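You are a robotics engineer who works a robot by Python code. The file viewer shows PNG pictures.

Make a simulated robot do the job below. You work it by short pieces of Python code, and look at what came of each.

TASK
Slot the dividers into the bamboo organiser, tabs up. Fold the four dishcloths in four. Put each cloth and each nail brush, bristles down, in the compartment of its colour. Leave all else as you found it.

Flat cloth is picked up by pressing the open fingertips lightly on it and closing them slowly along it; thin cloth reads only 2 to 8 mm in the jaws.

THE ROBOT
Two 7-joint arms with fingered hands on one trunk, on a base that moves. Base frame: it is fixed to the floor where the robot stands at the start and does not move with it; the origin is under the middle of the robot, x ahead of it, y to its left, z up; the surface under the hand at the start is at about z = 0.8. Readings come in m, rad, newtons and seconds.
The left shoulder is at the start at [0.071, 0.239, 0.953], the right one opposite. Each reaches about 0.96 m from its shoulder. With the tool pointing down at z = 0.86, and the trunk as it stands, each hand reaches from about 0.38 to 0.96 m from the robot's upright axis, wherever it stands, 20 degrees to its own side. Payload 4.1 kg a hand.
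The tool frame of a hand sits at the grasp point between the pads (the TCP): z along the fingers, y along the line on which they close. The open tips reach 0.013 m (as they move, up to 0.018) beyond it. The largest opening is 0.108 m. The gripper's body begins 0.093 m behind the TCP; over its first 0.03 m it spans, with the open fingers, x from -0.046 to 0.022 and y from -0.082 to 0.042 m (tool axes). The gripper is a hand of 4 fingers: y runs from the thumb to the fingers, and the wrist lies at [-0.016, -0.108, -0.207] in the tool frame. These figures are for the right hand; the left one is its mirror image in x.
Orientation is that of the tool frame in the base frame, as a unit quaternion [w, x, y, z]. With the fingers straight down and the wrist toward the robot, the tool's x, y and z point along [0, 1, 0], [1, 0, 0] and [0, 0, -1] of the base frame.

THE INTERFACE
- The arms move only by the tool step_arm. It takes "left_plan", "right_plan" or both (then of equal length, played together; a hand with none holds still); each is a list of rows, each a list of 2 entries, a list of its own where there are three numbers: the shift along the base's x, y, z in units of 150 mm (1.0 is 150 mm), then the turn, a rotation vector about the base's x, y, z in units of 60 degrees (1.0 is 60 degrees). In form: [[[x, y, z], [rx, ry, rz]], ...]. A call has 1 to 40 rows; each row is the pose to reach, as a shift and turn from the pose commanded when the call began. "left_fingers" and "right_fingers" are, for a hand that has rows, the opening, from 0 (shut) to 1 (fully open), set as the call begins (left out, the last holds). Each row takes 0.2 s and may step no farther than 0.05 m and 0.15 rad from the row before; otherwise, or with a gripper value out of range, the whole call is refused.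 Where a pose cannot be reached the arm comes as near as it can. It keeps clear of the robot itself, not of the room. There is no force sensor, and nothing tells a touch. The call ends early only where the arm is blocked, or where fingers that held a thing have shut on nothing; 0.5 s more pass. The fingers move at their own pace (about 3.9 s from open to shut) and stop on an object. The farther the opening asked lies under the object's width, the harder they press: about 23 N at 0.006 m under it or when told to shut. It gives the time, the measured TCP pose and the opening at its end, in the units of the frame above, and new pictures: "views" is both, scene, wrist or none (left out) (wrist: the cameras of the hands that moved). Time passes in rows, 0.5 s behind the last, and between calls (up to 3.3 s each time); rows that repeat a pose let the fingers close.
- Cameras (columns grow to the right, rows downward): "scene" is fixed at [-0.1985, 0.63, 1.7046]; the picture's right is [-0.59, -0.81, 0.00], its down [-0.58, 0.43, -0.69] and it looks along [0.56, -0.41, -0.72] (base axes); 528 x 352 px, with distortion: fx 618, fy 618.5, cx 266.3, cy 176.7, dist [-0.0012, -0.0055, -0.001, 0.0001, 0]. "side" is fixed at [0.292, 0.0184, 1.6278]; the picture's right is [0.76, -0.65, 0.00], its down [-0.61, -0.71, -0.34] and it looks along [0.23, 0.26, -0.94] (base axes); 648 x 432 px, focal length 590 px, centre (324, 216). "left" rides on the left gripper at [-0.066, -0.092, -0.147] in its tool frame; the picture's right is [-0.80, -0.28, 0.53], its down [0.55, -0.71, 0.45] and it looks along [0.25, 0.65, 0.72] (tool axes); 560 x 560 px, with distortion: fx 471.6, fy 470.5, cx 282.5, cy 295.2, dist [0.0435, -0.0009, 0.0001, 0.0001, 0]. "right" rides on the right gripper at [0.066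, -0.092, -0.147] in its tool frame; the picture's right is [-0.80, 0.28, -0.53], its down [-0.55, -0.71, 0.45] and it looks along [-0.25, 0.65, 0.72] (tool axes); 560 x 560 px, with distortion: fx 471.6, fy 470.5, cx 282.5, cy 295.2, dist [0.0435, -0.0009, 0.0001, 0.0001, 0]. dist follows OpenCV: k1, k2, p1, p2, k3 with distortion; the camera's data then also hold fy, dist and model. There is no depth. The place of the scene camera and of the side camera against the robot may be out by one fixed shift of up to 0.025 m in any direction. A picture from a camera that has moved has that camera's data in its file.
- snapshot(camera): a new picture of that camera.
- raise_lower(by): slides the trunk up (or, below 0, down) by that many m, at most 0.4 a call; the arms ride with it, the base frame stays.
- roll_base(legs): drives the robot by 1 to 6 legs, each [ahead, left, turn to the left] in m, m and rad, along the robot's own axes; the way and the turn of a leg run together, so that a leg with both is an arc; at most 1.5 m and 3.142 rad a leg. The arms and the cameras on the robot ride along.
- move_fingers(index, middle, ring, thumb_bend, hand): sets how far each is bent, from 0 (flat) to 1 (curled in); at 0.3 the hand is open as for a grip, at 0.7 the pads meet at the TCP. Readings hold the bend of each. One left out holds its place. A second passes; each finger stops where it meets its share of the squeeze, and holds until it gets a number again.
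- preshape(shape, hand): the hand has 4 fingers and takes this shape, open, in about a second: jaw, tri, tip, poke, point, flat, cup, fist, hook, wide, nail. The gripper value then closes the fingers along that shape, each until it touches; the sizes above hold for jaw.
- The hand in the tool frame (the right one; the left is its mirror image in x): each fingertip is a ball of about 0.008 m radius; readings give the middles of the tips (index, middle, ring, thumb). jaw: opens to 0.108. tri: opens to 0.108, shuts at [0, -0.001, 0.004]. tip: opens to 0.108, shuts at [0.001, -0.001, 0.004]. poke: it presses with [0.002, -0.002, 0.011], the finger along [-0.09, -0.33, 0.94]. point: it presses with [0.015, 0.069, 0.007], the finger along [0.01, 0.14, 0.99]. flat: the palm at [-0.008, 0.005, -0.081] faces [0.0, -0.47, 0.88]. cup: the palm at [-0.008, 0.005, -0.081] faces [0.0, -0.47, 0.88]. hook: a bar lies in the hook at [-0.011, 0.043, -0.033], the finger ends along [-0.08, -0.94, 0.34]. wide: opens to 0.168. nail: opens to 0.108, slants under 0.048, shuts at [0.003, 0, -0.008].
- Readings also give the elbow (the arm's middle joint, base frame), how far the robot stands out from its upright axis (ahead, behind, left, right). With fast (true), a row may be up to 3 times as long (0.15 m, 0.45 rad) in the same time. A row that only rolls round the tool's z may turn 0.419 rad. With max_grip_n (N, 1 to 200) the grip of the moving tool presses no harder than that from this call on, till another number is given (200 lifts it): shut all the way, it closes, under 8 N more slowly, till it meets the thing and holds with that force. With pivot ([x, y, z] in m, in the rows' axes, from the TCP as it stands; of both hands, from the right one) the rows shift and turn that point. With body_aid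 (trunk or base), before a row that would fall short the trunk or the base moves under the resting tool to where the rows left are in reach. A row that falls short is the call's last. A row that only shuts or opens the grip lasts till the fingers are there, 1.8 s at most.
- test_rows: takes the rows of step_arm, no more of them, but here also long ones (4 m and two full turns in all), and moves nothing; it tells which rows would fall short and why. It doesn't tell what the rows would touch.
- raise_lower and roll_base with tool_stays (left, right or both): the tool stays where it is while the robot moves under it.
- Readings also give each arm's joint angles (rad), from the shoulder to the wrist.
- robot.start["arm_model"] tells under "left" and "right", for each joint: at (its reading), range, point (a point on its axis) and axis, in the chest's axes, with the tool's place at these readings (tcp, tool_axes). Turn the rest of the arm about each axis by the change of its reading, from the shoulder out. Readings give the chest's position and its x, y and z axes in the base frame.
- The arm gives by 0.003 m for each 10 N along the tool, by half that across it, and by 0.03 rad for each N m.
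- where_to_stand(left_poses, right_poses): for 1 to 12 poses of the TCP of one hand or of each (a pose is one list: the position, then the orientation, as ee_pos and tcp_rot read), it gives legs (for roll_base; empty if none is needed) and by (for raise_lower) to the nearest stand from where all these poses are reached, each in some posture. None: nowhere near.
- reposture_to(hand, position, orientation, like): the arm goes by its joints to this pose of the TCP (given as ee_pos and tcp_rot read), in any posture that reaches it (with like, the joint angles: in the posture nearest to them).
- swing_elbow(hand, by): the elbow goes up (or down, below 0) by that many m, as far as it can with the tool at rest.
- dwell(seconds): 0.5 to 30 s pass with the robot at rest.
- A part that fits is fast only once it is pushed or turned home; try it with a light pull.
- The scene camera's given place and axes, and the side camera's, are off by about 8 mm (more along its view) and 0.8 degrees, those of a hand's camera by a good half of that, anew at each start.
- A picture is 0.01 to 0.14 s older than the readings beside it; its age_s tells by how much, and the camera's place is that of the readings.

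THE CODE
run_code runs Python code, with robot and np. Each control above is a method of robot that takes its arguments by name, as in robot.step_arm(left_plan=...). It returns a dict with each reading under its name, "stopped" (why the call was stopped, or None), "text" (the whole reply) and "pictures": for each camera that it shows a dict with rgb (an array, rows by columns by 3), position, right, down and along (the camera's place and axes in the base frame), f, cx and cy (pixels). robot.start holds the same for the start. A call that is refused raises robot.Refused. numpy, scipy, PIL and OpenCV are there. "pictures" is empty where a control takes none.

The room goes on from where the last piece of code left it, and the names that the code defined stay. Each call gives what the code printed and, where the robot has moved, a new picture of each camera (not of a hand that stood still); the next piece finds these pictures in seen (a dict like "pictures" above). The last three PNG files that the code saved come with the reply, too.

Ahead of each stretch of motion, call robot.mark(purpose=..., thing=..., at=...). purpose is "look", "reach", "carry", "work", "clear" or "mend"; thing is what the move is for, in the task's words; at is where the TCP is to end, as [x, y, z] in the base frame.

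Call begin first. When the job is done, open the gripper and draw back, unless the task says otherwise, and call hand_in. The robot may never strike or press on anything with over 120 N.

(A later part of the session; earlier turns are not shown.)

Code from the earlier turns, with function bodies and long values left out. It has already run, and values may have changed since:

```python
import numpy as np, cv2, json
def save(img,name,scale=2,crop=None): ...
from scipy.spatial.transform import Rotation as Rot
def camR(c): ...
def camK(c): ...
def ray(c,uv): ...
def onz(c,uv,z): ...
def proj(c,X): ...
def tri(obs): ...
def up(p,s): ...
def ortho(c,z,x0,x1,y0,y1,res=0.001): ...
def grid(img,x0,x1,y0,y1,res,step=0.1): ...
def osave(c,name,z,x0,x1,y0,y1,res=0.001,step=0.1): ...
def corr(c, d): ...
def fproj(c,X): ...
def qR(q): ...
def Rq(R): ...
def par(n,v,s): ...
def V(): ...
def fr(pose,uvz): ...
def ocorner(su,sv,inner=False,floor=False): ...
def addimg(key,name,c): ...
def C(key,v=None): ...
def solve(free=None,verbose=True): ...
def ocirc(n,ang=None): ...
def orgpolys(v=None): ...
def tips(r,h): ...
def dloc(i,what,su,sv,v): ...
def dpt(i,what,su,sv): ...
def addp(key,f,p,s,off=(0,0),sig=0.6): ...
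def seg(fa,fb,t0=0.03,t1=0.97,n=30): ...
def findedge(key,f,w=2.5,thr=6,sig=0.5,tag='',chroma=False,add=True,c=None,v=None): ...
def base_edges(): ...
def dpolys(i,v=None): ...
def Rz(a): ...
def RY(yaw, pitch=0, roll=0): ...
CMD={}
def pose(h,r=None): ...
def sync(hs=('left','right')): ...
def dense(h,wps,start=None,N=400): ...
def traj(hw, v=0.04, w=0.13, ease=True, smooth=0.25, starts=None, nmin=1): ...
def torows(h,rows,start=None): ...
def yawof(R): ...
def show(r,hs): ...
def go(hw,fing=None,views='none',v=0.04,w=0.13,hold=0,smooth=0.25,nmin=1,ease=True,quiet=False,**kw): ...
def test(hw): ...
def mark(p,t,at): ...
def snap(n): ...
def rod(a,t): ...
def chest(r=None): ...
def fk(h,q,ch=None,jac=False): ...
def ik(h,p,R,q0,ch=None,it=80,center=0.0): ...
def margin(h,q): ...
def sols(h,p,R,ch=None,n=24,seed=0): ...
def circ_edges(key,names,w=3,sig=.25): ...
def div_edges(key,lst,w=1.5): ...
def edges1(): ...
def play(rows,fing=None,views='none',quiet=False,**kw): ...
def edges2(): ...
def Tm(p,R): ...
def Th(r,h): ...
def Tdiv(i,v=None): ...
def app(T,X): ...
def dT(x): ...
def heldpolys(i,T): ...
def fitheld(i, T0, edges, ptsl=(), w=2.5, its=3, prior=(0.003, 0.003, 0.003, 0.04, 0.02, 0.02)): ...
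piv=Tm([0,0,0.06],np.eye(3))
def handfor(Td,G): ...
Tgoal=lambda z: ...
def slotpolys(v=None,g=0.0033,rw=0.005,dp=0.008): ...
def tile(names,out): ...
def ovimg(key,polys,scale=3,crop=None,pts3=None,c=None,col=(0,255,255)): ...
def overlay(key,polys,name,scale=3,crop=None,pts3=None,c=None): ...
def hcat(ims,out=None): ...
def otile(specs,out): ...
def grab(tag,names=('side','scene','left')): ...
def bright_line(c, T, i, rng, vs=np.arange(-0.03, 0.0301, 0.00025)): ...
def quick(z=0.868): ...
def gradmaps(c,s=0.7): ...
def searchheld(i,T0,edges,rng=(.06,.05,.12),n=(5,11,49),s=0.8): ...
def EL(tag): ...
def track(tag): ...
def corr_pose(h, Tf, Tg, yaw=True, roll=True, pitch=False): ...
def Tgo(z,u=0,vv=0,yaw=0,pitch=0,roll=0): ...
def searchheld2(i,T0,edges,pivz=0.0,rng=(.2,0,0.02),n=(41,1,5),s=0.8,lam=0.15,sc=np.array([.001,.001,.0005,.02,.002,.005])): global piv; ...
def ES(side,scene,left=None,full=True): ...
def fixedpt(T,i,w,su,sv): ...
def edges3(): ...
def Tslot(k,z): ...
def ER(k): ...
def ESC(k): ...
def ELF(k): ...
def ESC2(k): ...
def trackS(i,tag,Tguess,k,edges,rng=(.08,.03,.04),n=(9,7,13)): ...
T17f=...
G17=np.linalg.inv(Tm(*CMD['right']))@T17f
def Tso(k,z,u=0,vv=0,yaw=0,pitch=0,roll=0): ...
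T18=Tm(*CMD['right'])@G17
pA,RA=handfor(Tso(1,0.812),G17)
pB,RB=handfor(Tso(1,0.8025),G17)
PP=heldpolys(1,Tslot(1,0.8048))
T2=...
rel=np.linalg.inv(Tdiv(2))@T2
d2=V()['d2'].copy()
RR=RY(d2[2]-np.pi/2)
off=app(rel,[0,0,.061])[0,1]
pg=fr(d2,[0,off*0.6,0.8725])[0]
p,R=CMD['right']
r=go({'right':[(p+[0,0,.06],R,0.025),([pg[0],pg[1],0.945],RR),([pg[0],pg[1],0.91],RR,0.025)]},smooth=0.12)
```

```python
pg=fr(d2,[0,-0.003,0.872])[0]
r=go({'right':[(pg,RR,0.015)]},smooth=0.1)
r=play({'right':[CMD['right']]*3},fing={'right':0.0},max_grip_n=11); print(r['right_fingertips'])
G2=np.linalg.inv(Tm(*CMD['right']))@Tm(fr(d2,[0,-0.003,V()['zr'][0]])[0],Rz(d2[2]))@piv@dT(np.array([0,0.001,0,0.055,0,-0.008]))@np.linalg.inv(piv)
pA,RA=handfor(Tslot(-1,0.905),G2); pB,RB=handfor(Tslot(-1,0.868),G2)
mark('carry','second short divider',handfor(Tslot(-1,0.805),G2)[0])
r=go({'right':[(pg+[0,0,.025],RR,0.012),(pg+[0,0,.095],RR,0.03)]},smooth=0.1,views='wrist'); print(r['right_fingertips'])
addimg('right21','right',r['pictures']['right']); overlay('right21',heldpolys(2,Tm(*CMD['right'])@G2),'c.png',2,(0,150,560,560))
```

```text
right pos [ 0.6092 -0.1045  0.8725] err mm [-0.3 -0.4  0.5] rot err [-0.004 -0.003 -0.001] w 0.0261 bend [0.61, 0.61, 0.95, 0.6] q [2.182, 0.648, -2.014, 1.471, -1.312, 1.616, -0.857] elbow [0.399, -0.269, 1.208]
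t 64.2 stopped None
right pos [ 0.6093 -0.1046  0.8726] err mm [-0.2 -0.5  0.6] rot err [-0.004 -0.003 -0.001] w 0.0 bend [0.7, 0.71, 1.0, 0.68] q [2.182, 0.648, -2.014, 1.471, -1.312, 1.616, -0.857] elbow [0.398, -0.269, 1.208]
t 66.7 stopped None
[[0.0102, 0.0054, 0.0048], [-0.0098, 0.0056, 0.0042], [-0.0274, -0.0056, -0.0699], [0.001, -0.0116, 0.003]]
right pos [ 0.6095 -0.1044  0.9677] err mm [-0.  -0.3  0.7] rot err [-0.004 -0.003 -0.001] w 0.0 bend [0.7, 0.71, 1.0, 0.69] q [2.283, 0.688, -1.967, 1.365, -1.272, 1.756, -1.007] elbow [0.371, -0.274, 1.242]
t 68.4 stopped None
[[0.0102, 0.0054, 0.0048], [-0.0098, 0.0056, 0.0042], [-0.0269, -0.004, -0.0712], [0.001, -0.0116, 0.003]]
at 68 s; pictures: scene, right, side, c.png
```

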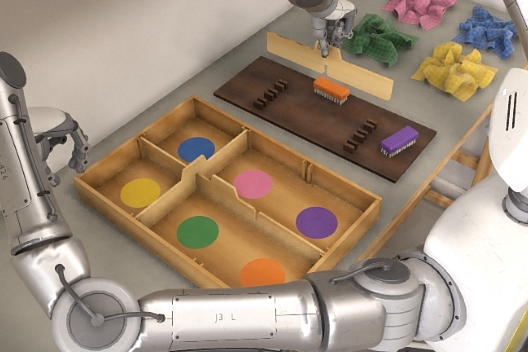

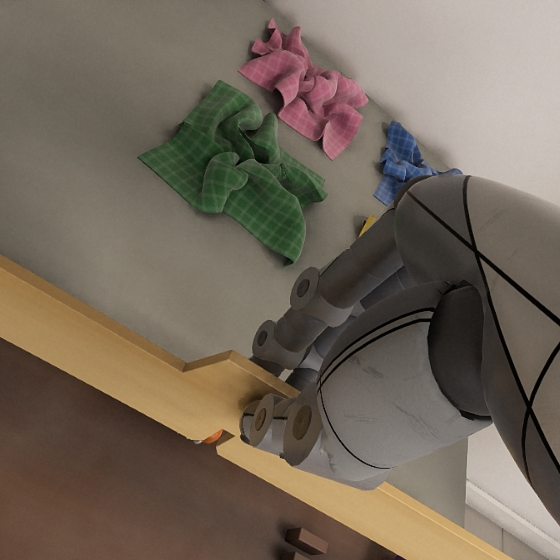

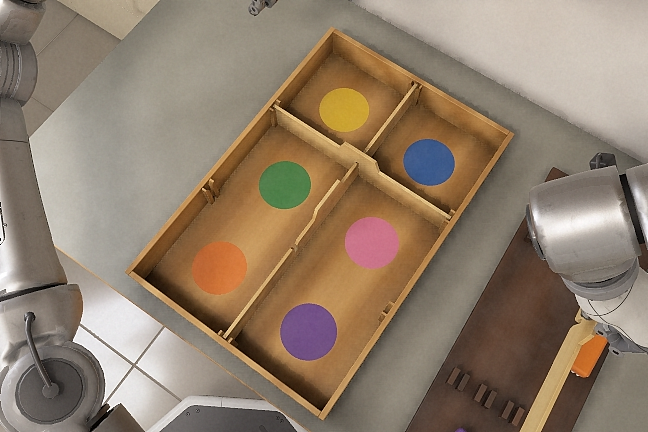

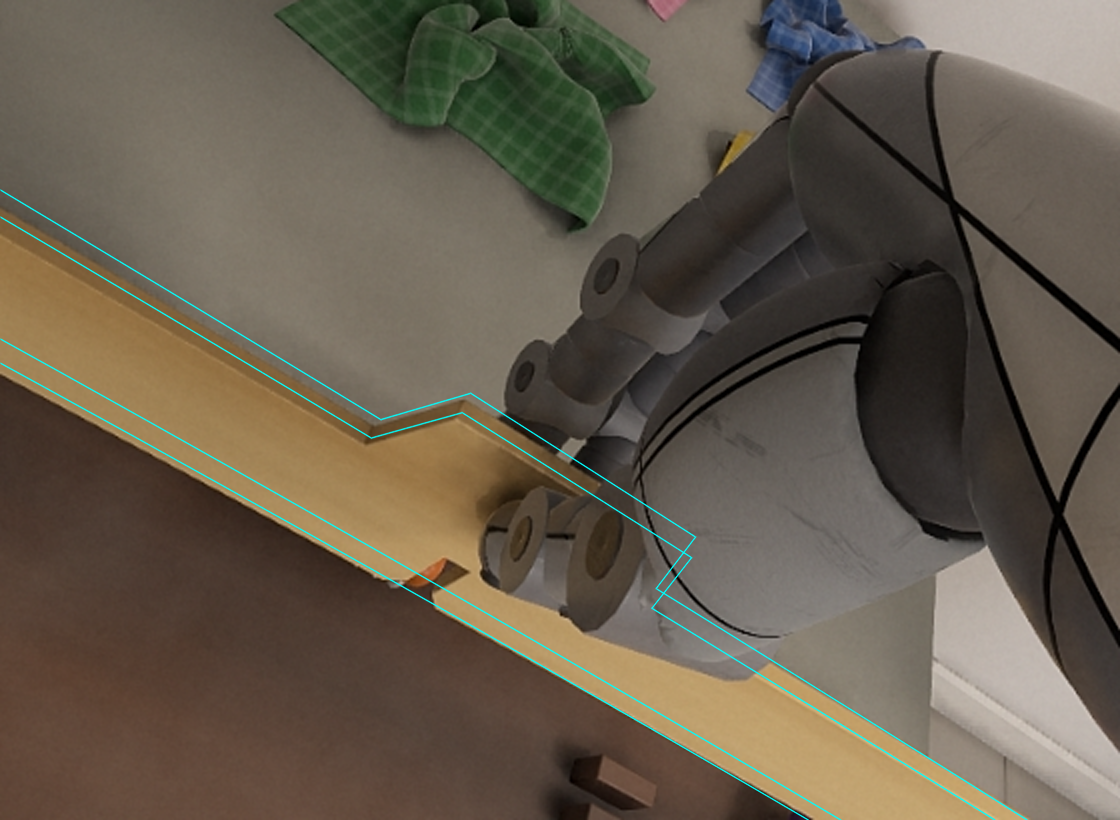

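```python
grab('21',('side','scene','right'))
T21=Tm([0,0.0015,0],np.eye(3))@Tm(*CMD['right'])@G2
T21f=searchheld(2,T21,ER('right21')+ESC('scene21')+[('side21',('bot',1),('bot',-1),1,.55,.9),('side21',('tb',-1),('end',-1),-1,.35,.8)],rng=(.08,.04,.05),n=(9,7,17))
G21=np.linalg.inv(Tm(*CMD['right']))@T21f
otile([('right21',heldpolys(2,T21f),1.5,(0,150,560,560)),('scene21',heldpolys(2,T21f),4,(250,10,420,130))],'b.png')
pA,RA=handfor(Tslot(-1,0.90),G21); pB,RB=handfor(Tslot(-1,0.866),G21)
rt=robot.test_rows(right_plan=torows('right',[(pA,RA),(pB,RB)])); print(rt['text'][:200])
if 'every row' in rt['text']:
    r=go({'right':[(pA,RA),(pB,RB,0.012)]},v=0.035,w=0.12,smooth=0.1,hold=1); print(r['right_fingertips'])
    R22=r; grab('22',('side','scene','right','left'))
    T22=Tm(*CMD['right'])@G21; PP=heldpolys(2,T22)
    otile([('left22',PP,2,(360,0,560,300)),('scene22',PP,5,(170,120,340,290))],'a.png')
    otile([('right22',PP,1.5,(0,150,560,560)),('side22',PP,3,(180,150,420,340))],'c.png')
```

```text
[(np.float64(-71.4), [0.0, 0.0, 0.0, 0.002, 0.015, 0.005]), (np.float64(-71.4), [0.0, 0.0, 0.0, 0.001, 0.013, 0.006]), (np.float64(-71.4), [0.0, 0.0, 0.0, 0.003, 0.017, 0.004])]
every row is in reach
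right fingertips at the last pose, as now bent (base frame): [[0.426, 0.231, 0.924], [0.431, 0.212, 0.925], [0.422, 0.191, 0.999], [0.413, 0.219, 0.925]]
right pos [0.4232 0.2204 0.9289] err mm [-0.4  0.   0.3] rot err [ 0.004 -0.006 -0.004] w 0.0 bend [0.7, 0.71, 1.0, 0.68] q [2.386, 0.356, -1.546, 1.67, -1.525, 1.197, -1.489] elbow [0.348, -0.136, 1.254]
t 72.6 stopped None
[[0.0102, 0.0054, 0.0048], [-0.0092, 0.006, 0.0035], [-0.0269, -0.004, -0.0712], [0.001, -0.0116, 0.003]]
at 73 s; pictures: scene, right, side, b.png, a.png, c.png
```

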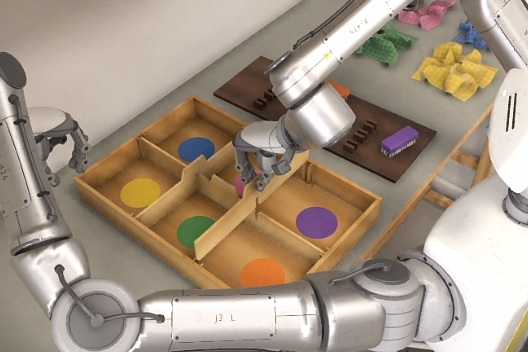

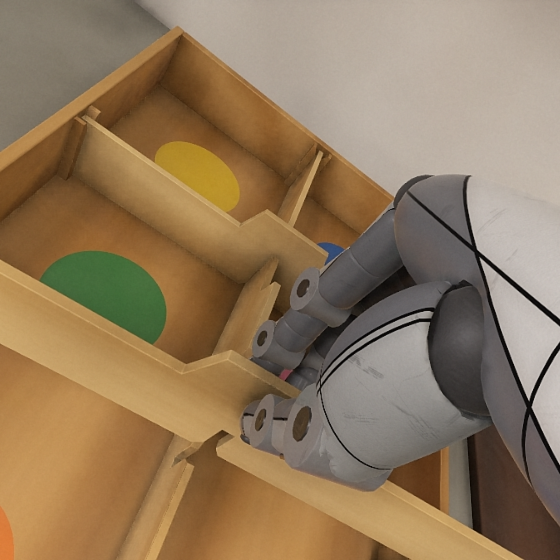

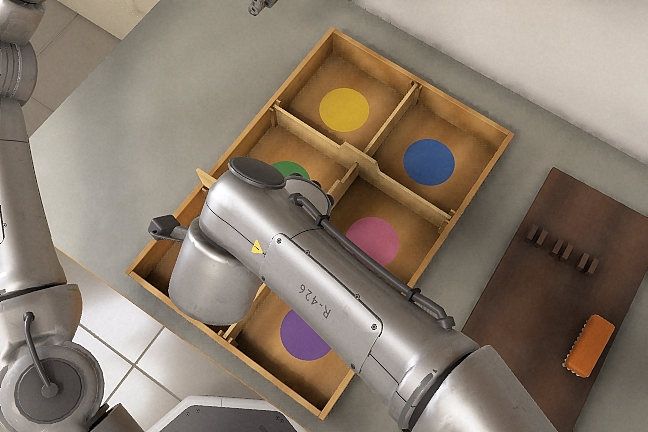

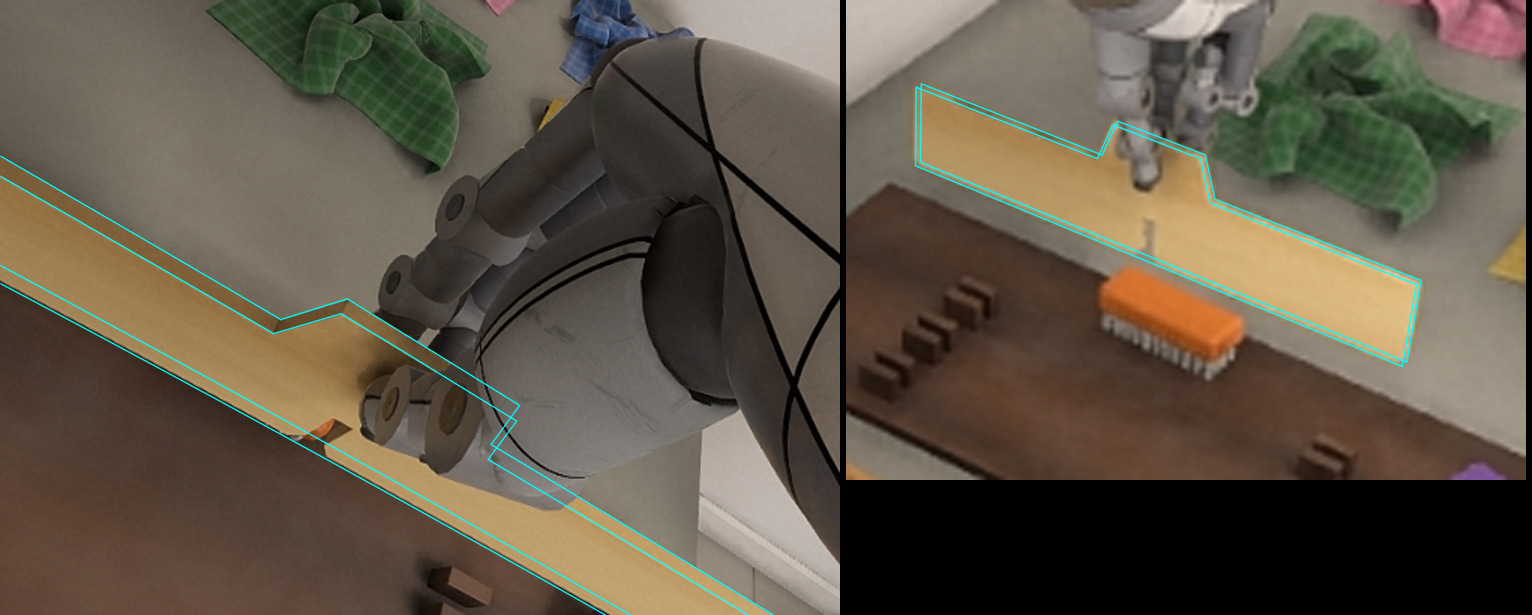

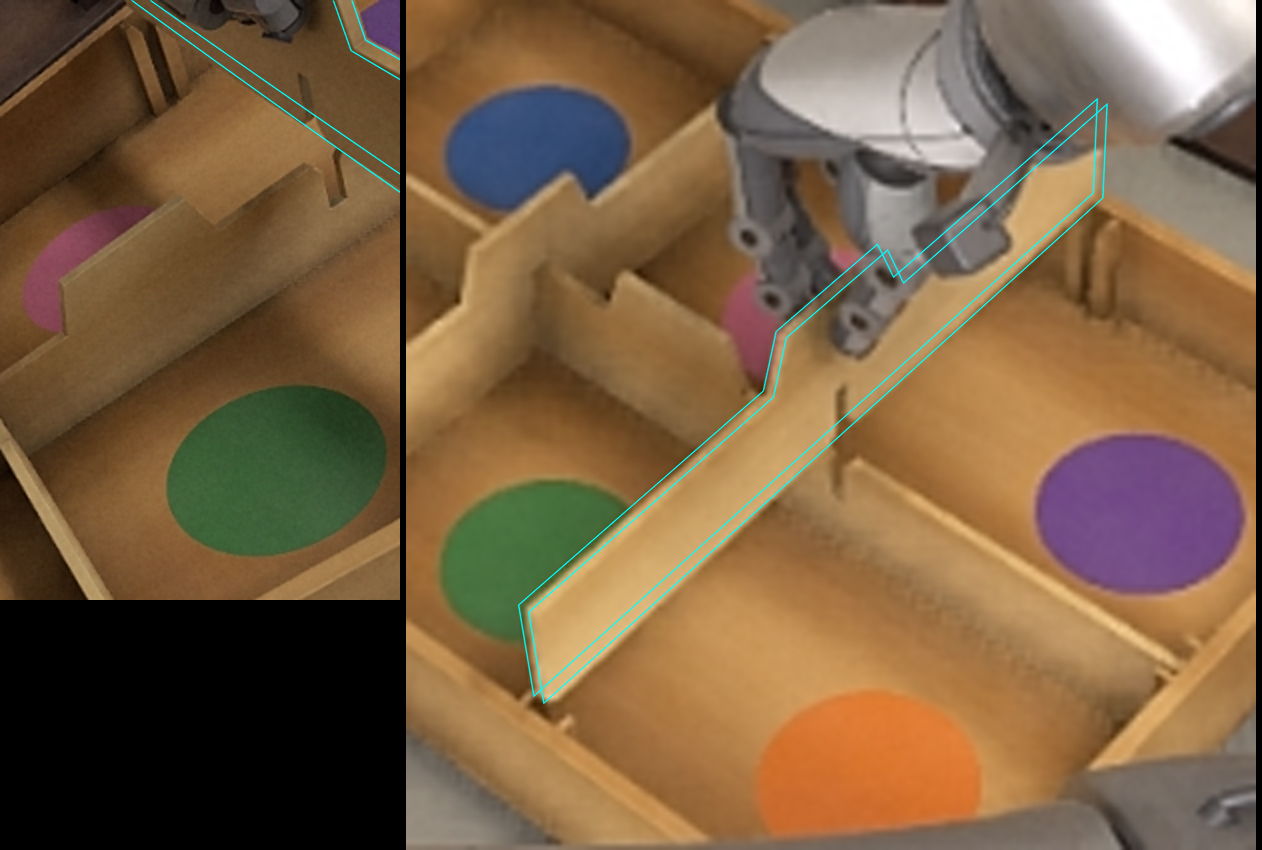

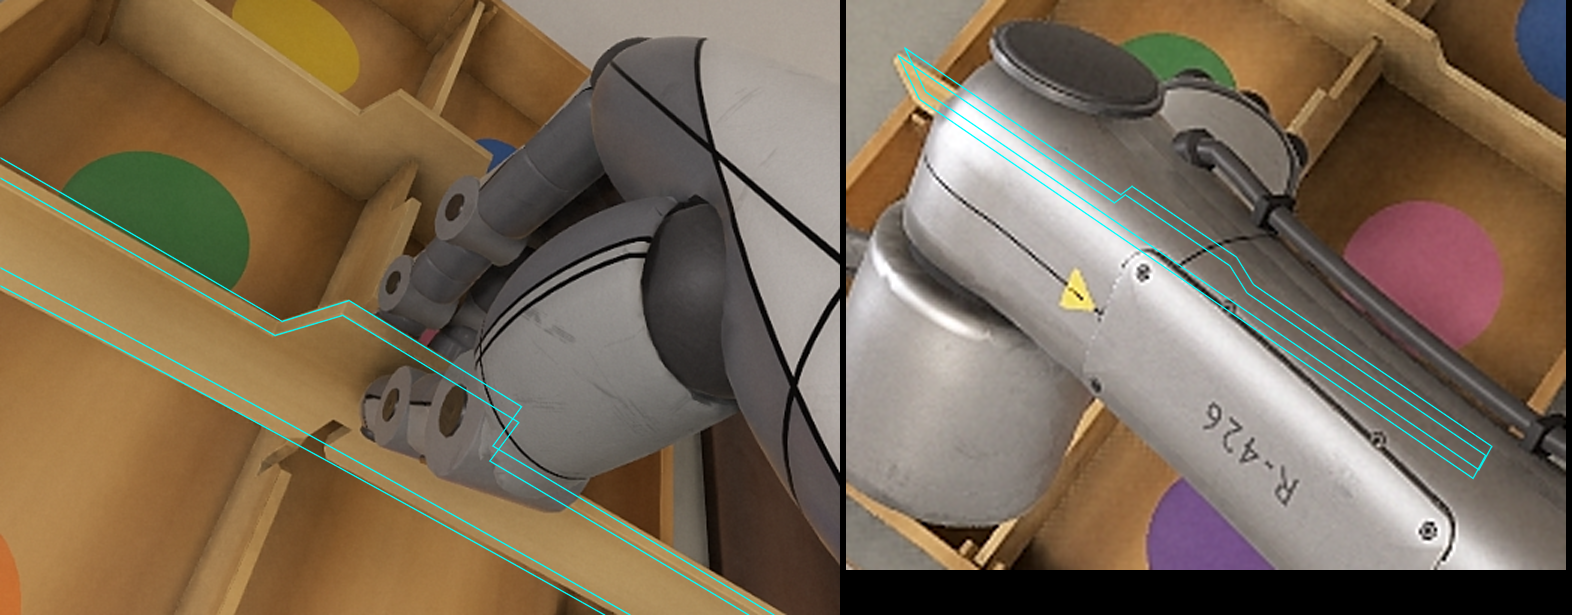

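```python
def E22(t): return ER('right'+t)+[('scene'+t,('tb',1),('end',1),-1,.05,.95),('scene'+t,('bot',-1),('end',-1),1,.15,.5),('scene'+t,('bot',1),('end',1),-1,.3,.9),('scene'+t,('bot',1),('bot',-1),1,.05,.45),('scene'+t,('bot',1),('bot',-1),1,.55,.95),
 ('left'+t,('bot',1),('bot',-1),-1,.36,.46),('left'+t,('bot',1),('bot',-1),-1,.55,.9),('side'+t,('tb',1),('end',1),-1,.88,.99),('side'+t,('bot',1),('end',1),1,.3,.9),('side'+t,('bot',1),('bot',-1),1,.005,.03)]
T22f=trackS(2,'22',Th(R22,'right')@G21,-1,E22('22'))
PP=heldpolys(2,T22f)
otile([('left22',PP,3,(400,0,560,150)),('scene22',PP,5,(170,120,340,290))],'a.png')
otile([('right22',PP,1.5,(0,150,560,560)),('side22',PP+slotpolys(rw=.006,dp=.007),10,(185,155,235,210))],'c.png')
```

```text
[(np.float64(-81.1), [0.001, -0.0, -0.0, 0.003, -0.001, 0.022]), (np.float64(-81.1), [0.0, -0.0, 0.0, 0.002, -0.001, 0.022]), (np.float64(-81.1), [0.001, -0.0, 0.0, 0.002, 0.0, 0.022])]
rel [ 0.0008 -0.0003  0.8662] [ 0.0181 -0.0029 -0.0038] ends [[ 0.1568  0.0026  0.8667]
 [-0.1552 -0.0031  0.8658]]
tab top in hand [[ 0.0013 -0.0014 -0.0106]]
at 73 s; pictures: a.png, c.png
```

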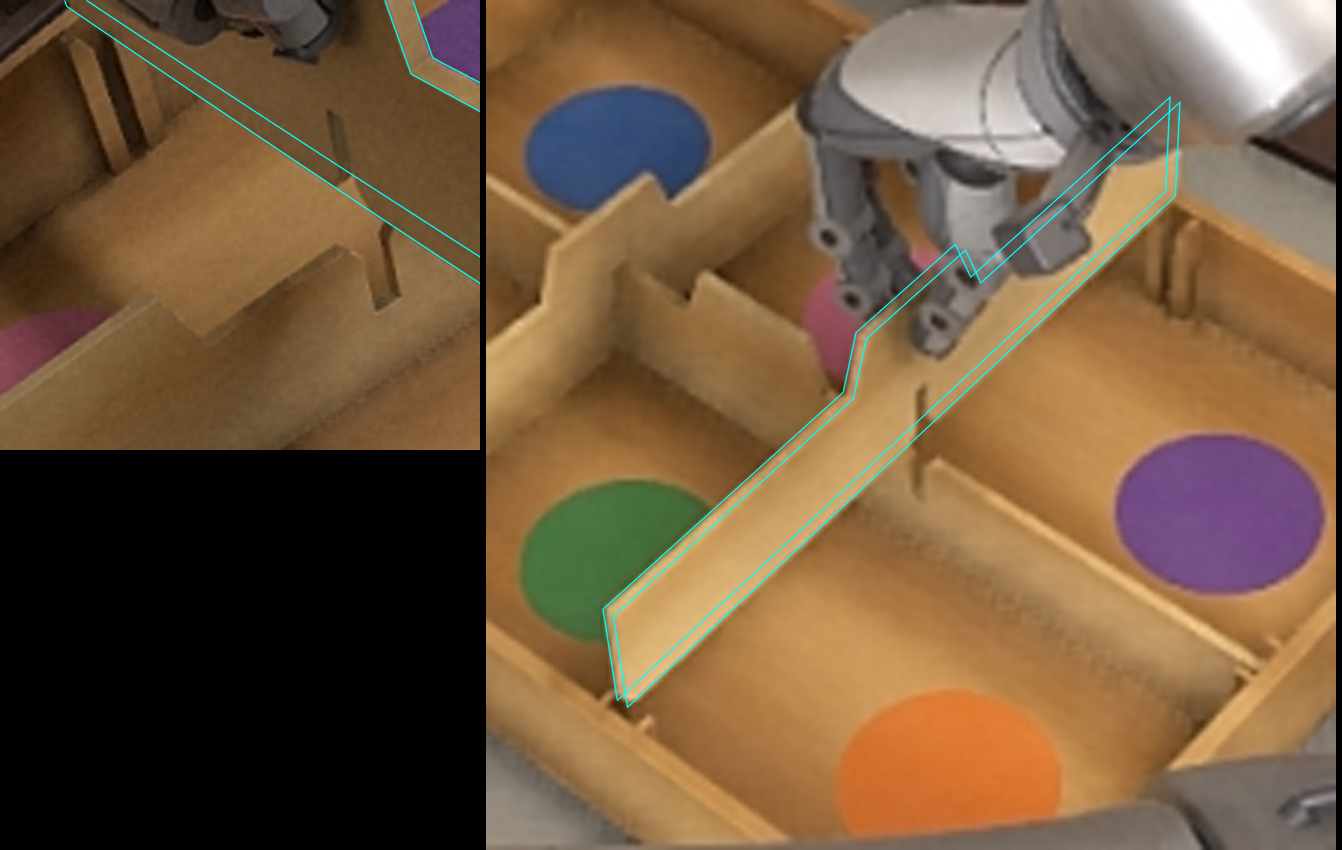

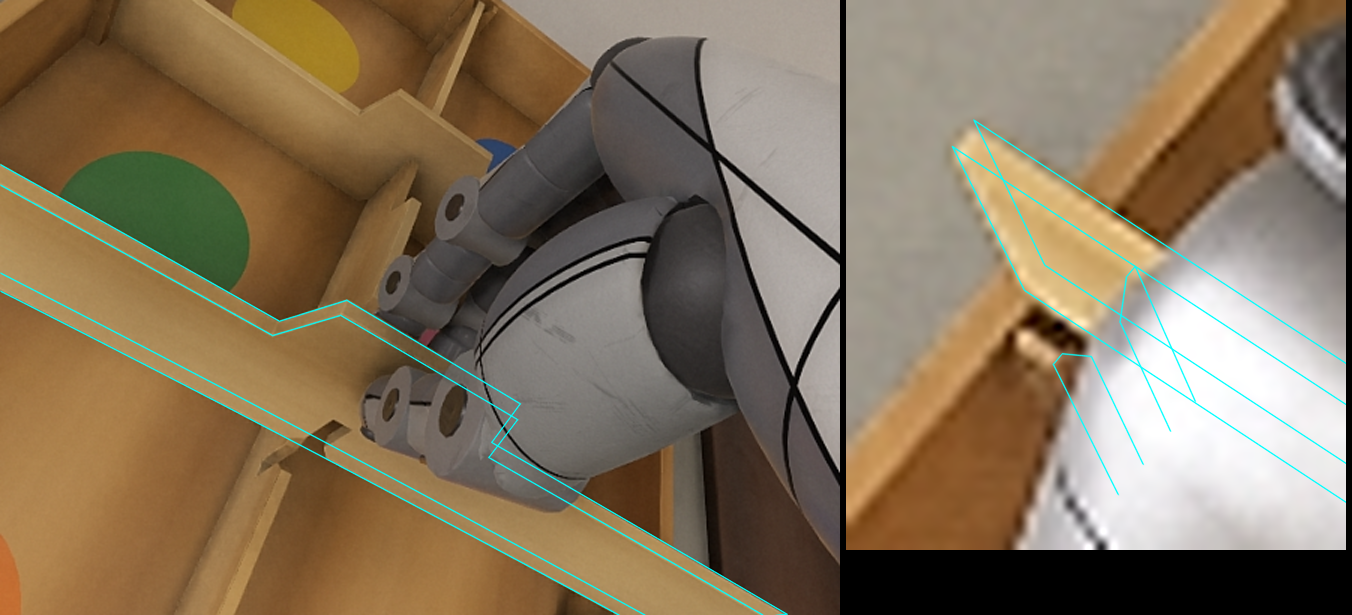

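```python
G22=np.linalg.inv(Tm(*CMD['right']))@T22f
pA,RA=handfor(Tso(-1,0.860,0.0002),G22); pB,RB=handfor(Tso(-1,0.838),G22)
r=go({'right':[(pA,RA,0.003),(pB,RB,0.007)]},w=0.015,smooth=0.05); print(r['right_fingertips'])
R23=r; grab('23',('side','scene','right','left'))
PP=heldpolys(2,Tso(-1,0.838))
otile([('left23',PP,3,(400,0,560,150)),('scene23',PP,5,(170,120,340,290))],'a.png')
otile([('right23',PP,1.5,(0,150,560,560)),('side23',PP+slotpolys(rw=.006,dp=.007),10,(185,155,235,210))],'c.png')
```

```text
right pos [0.4222 0.2218 0.9017] err mm [-1.5  2.1  1.3] rot err [-0.002 -0.001  0.001] w 0.0 bend [0.7, 0.71, 1.0, 0.69] q [2.367, 0.321, -1.569, 1.688, -1.555, 1.187, -1.431] elbow [0.353, -0.1251, 1.244]
t 74.4 stopped None
[[0.0088, 0.0055, 0.0043], [-0.0092, 0.006, 0.0035], [-0.0269, -0.004, -0.0712], [0.001, -0.0116, 0.003]]
at 74 s; pictures: scene, right, side, a.png, c.png
```

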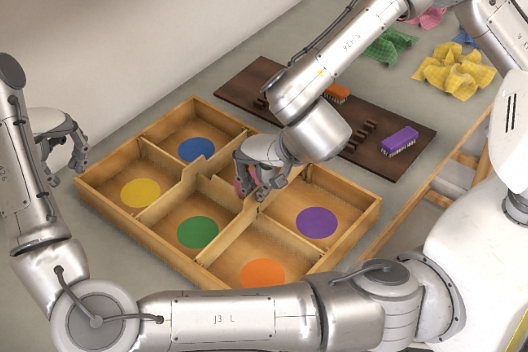

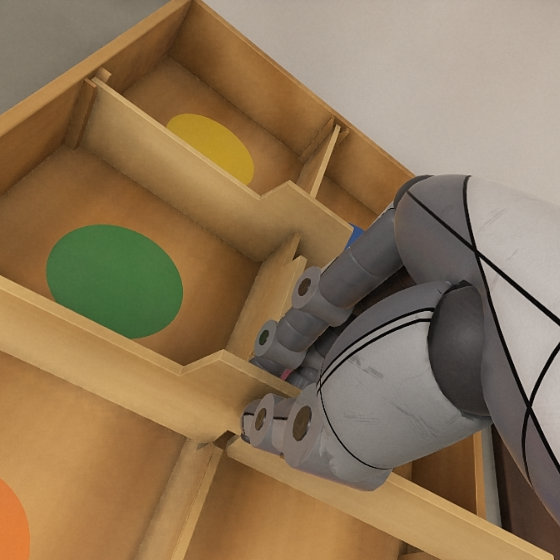

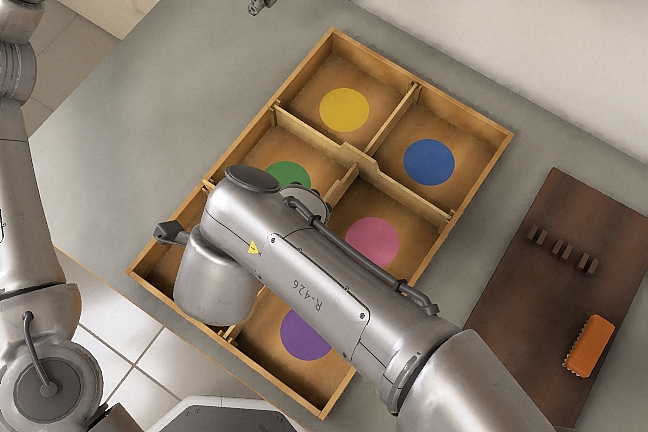

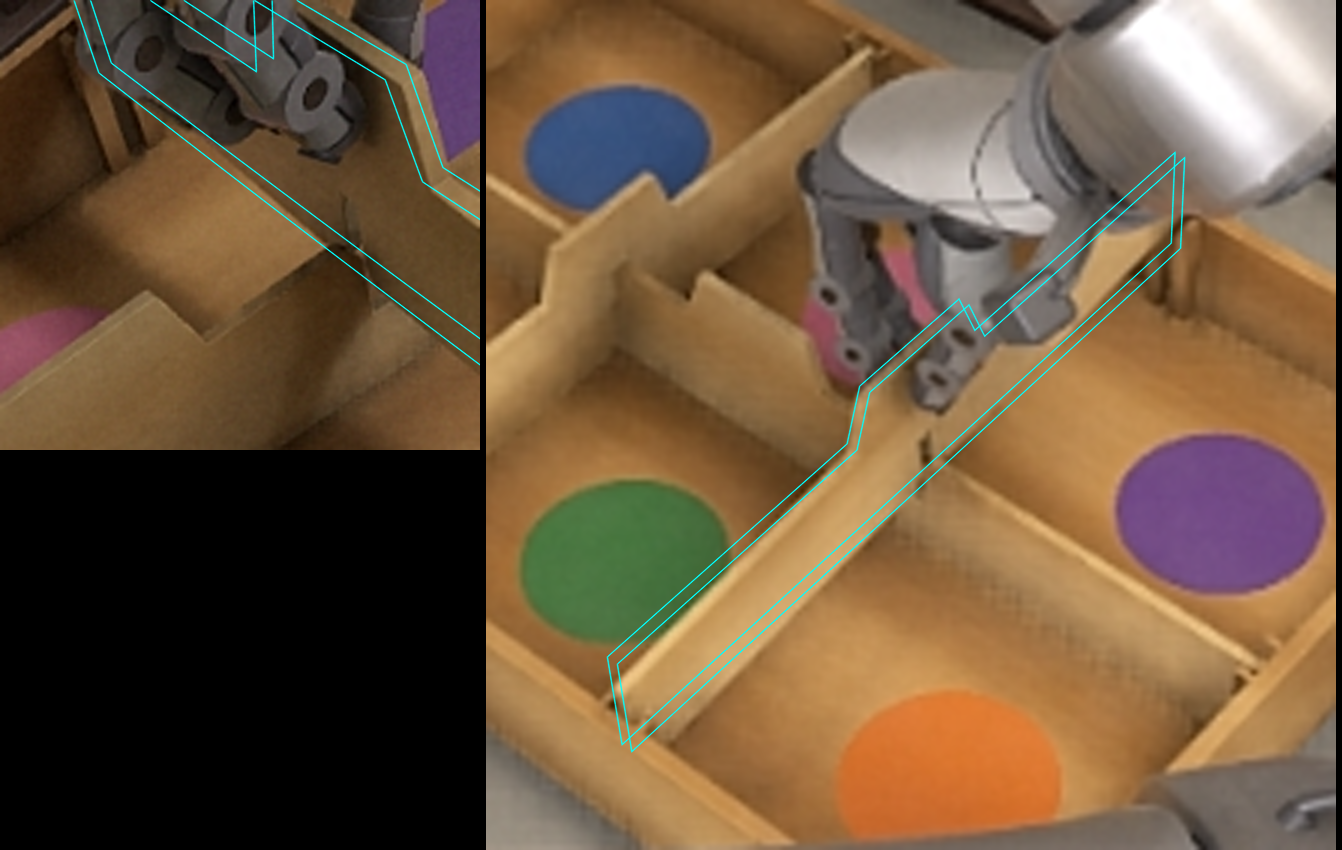

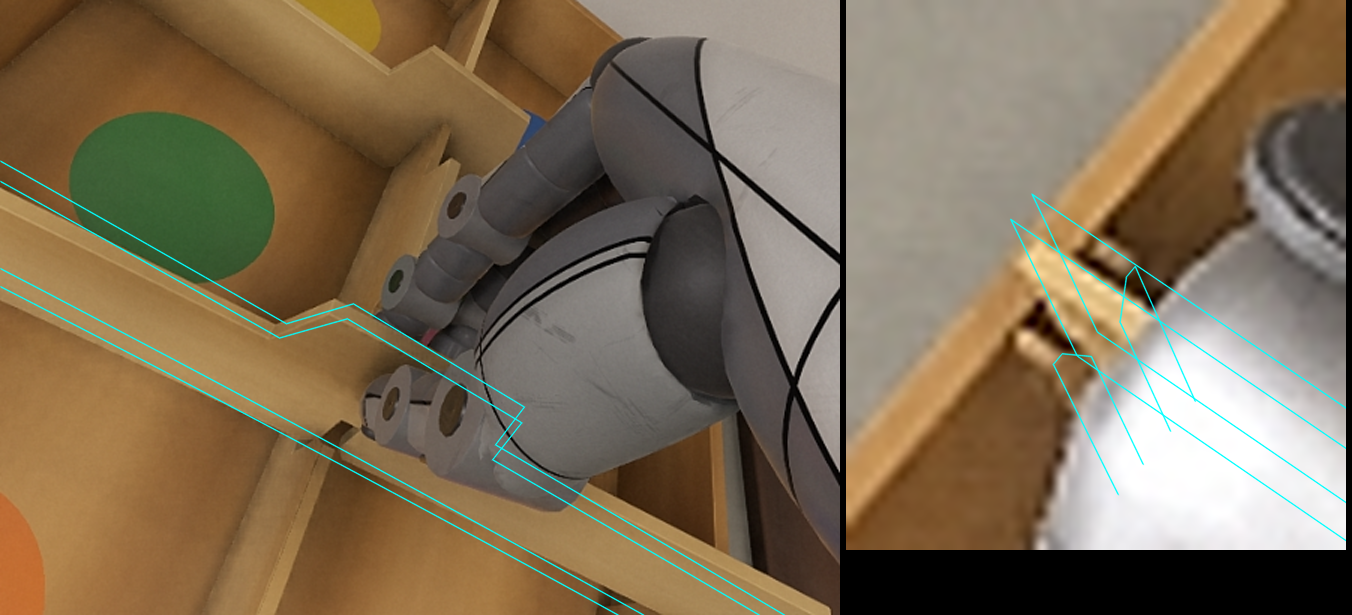

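```python
Tg=Tso(-1,0.84)@piv@dT(np.array([0,0,0,0,0.11,0]))@np.linalg.inv(piv)
def E23(t): return ER('right'+t)+[('scene'+t,('tb',1),('end',1),-1,.05,.95),('scene'+t,('bot',1),('bot',-1),1,.08,.45),('scene'+t,('bot',1),('bot',-1),1,.55,.95),
 ('left'+t,('bot',1),('bot',-1),-1,.55,.8),('left'+t,('tt',1),('tb',1),1,.1,.9),('left'+t,('tt',1),('tt',-1),1,.05,.6),('side'+t,('tb',1),('end',1),-1,.88,.99)]
T23f=trackS(2,'23',Tg,-1,E23('23'),rng=(.04,.06,.03),n=(5,13,7))
PP=heldpolys(2,T23f)
otile([('left23',PP,3,(400,0,560,150)),('scene23',PP,5,(170,120,340,290))],'a.png')
otile([('right23',PP,2,(0,250,560,560))],'c.png')
hcat([ovimg('scene23',[],14,(285,140,330,195)),ovimg('right23',[],6,(470,470,560,560)),ovimg('left23',[],8,(405,0,480,70))],'b.png')
```

```text
[(np.float64(-65.6), [0.003, 0.0, -0.0, -0.016, -0.014, 0.005]), (np.float64(-65.5), [0.003, 0.0, -0.0, -0.017, -0.023, 0.009]), (np.float64(-65.5), [0.003, 0.001, 0.0, -0.016, -0.021, 0.009])]
rel [-0.0032 -0.0005  0.84  ] [ 0.0051  0.0963 -0.0157] ends [[ 0.1521  0.0003  0.825 ]
 [-0.1584 -0.0013  0.855 ]]
tab top in hand [[ 0.0029 -0.0015 -0.0112]]
at 74 s; pictures: a.png, c.png, b.png
```

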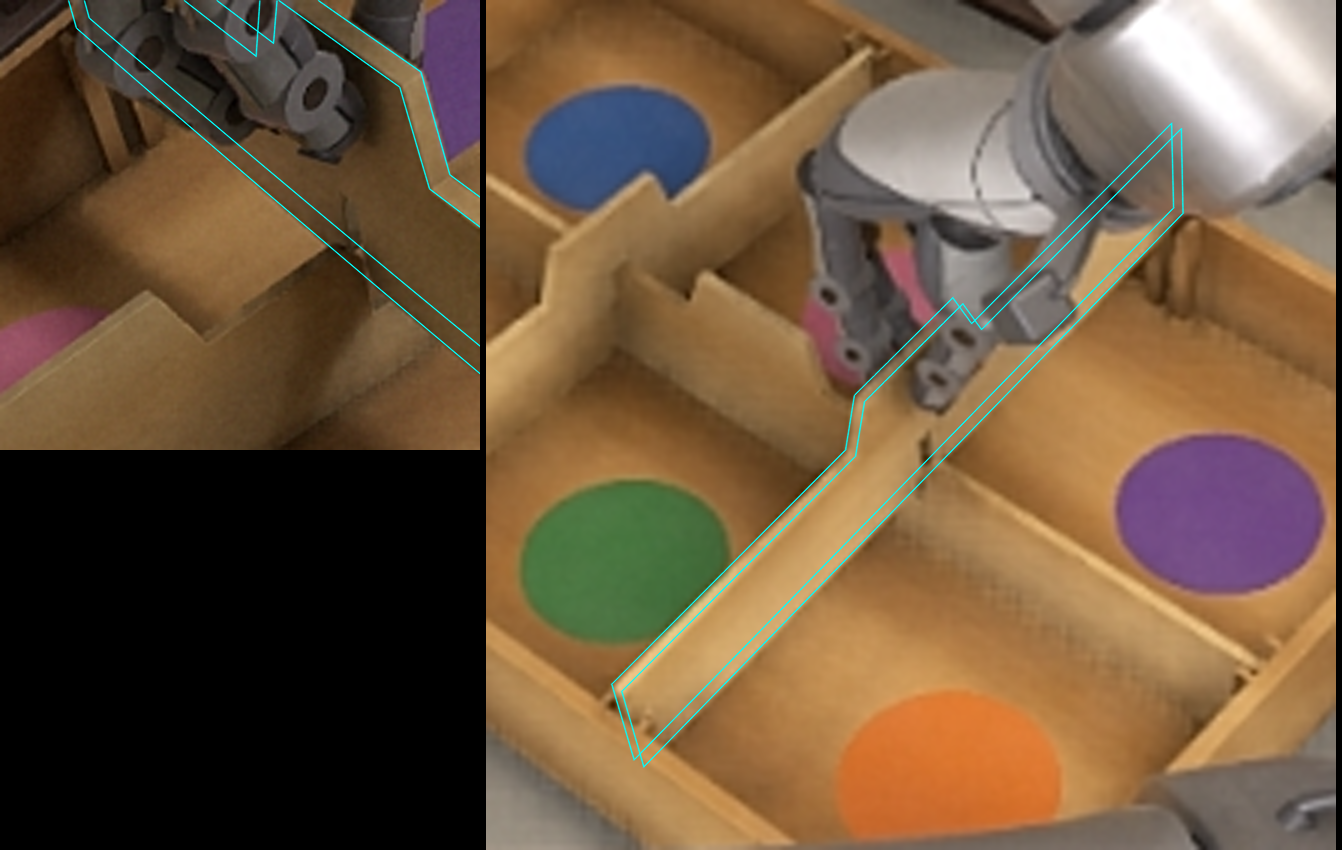

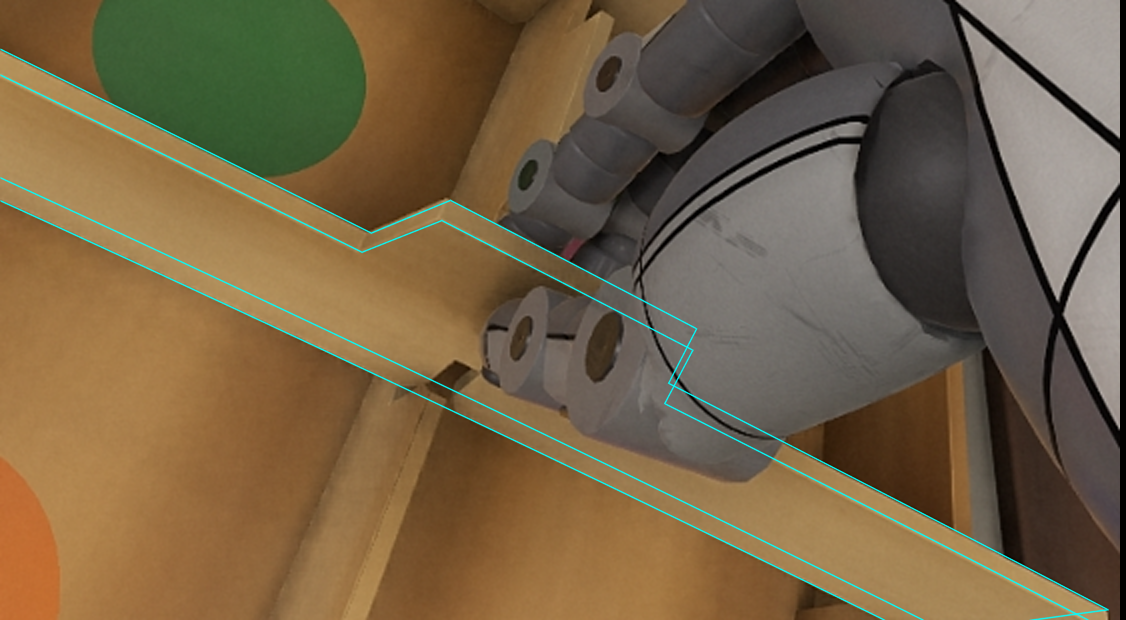

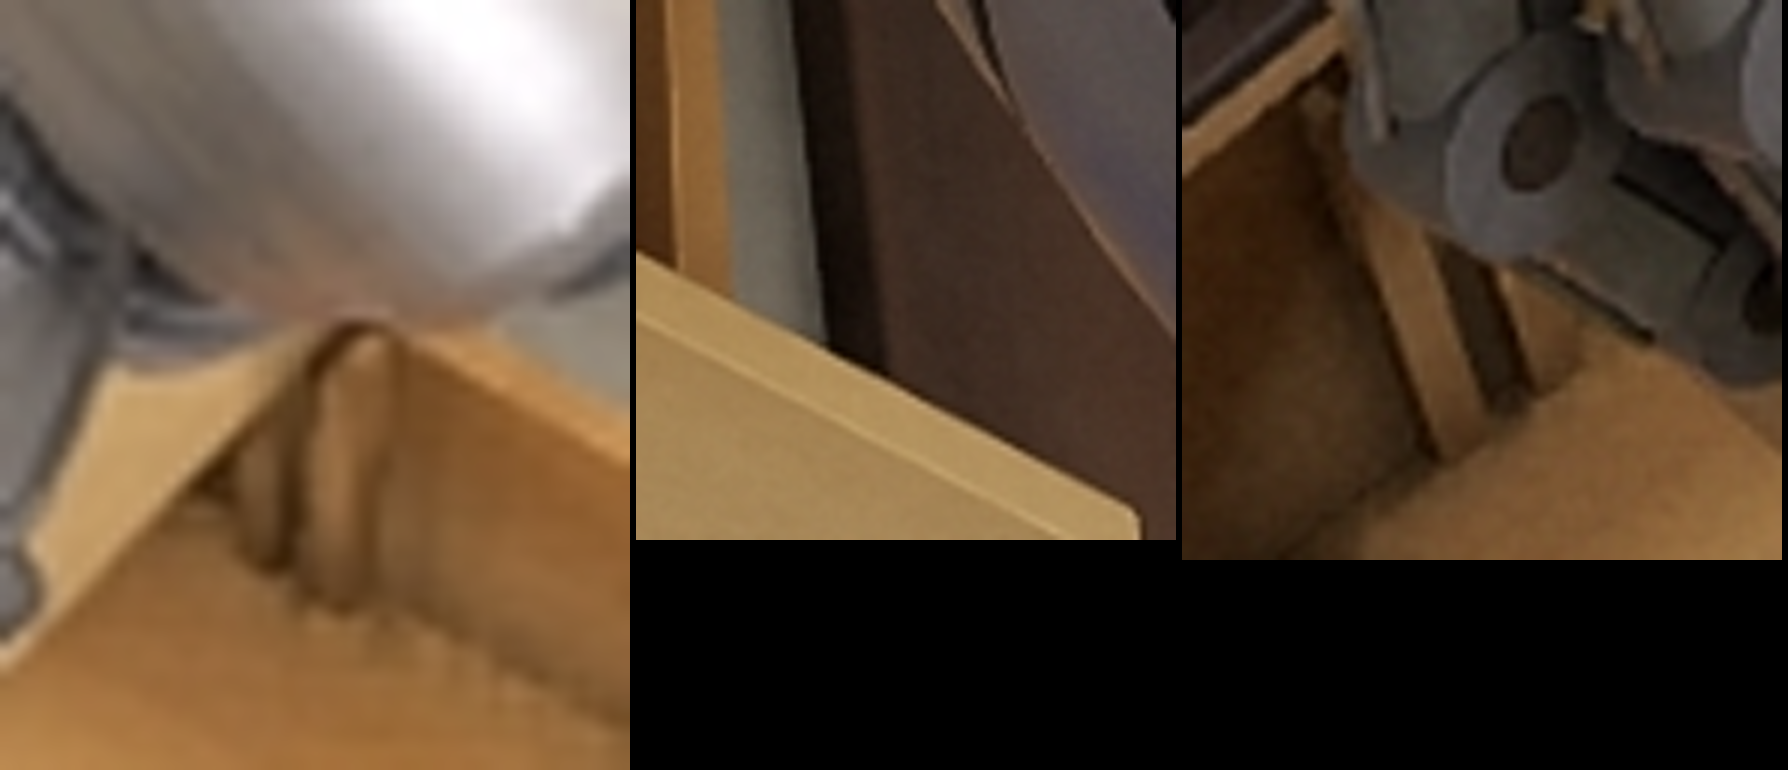

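```python
p,R=CMD['right']
axv=Tslot(-1,0)[:3,1]; axu=Tslot(-1,0)[:3,0]
mark('mend','second short divider',p+[0,0,.012])
r=go({'right':[(p+[0,0,.012]+0.001*axu,Rot.from_rotvec(-0.04*axv).as_matrix()@R,0.004)]},w=0.015); print(r['right_fingertips'])
R24=r; grab('24',('side','scene','right','left'))
Tg=Tso(-1,0.851)@piv@dT(np.array([0.002,0,0,0,0.03,0]))@np.linalg.inv(piv)
T24f=trackS(2,'24',Tg,-1,E23('24'),rng=(.04,.08,.03),n=(5,17,7))
PP=heldpolys(2,T24f)
otile([('left24',PP,3,(400,0,560,150)),('scene24',PP,5,(170,120,340,290))],'a.png')
otile([('right24',PP,2,(0,250,560,560))],'c.png')
```

```text
right pos [0.4235 0.2201 0.9125] err mm [ 0.  -0.6  0.1] rot err [-0.003 -0.002  0.002] w 0.0012 bend [0.7, 0.71, 1.0, 0.68] q [2.361, 0.351, -1.553, 1.698, -1.557, 1.175, -1.428] elbow [0.355, -0.136, 1.246]
t 75.9 stopped None
[[0.0088, 0.0055, 0.0043], [-0.0092, 0.006, 0.0035], [-0.0269, -0.004, -0.0712], [0.001, -0.0116, 0.003]]
[(np.float64(-64.5), [-0.001, -0.0, -0.001, 0.008, -0.018, 0.003]), (np.float64(-64.5), [-0.001, -0.0, -0.001, 0.008, -0.019, 0.004]), (np.float64(-64.5), [-0.001, -0.0, -0.001, 0.008, -0.017, 0.003])]
rel [0.0002 0.0001 0.85  ] [0.003  0.012  0.0083] ends [[ 0.1562  0.0006  0.8482]
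 [-0.1558 -0.0003  0.8519]]
tab top in hand [[ 0.0025 -0.0013 -0.0107]]
at 76 s; pictures: scene, right, side, a.png, c.png
```

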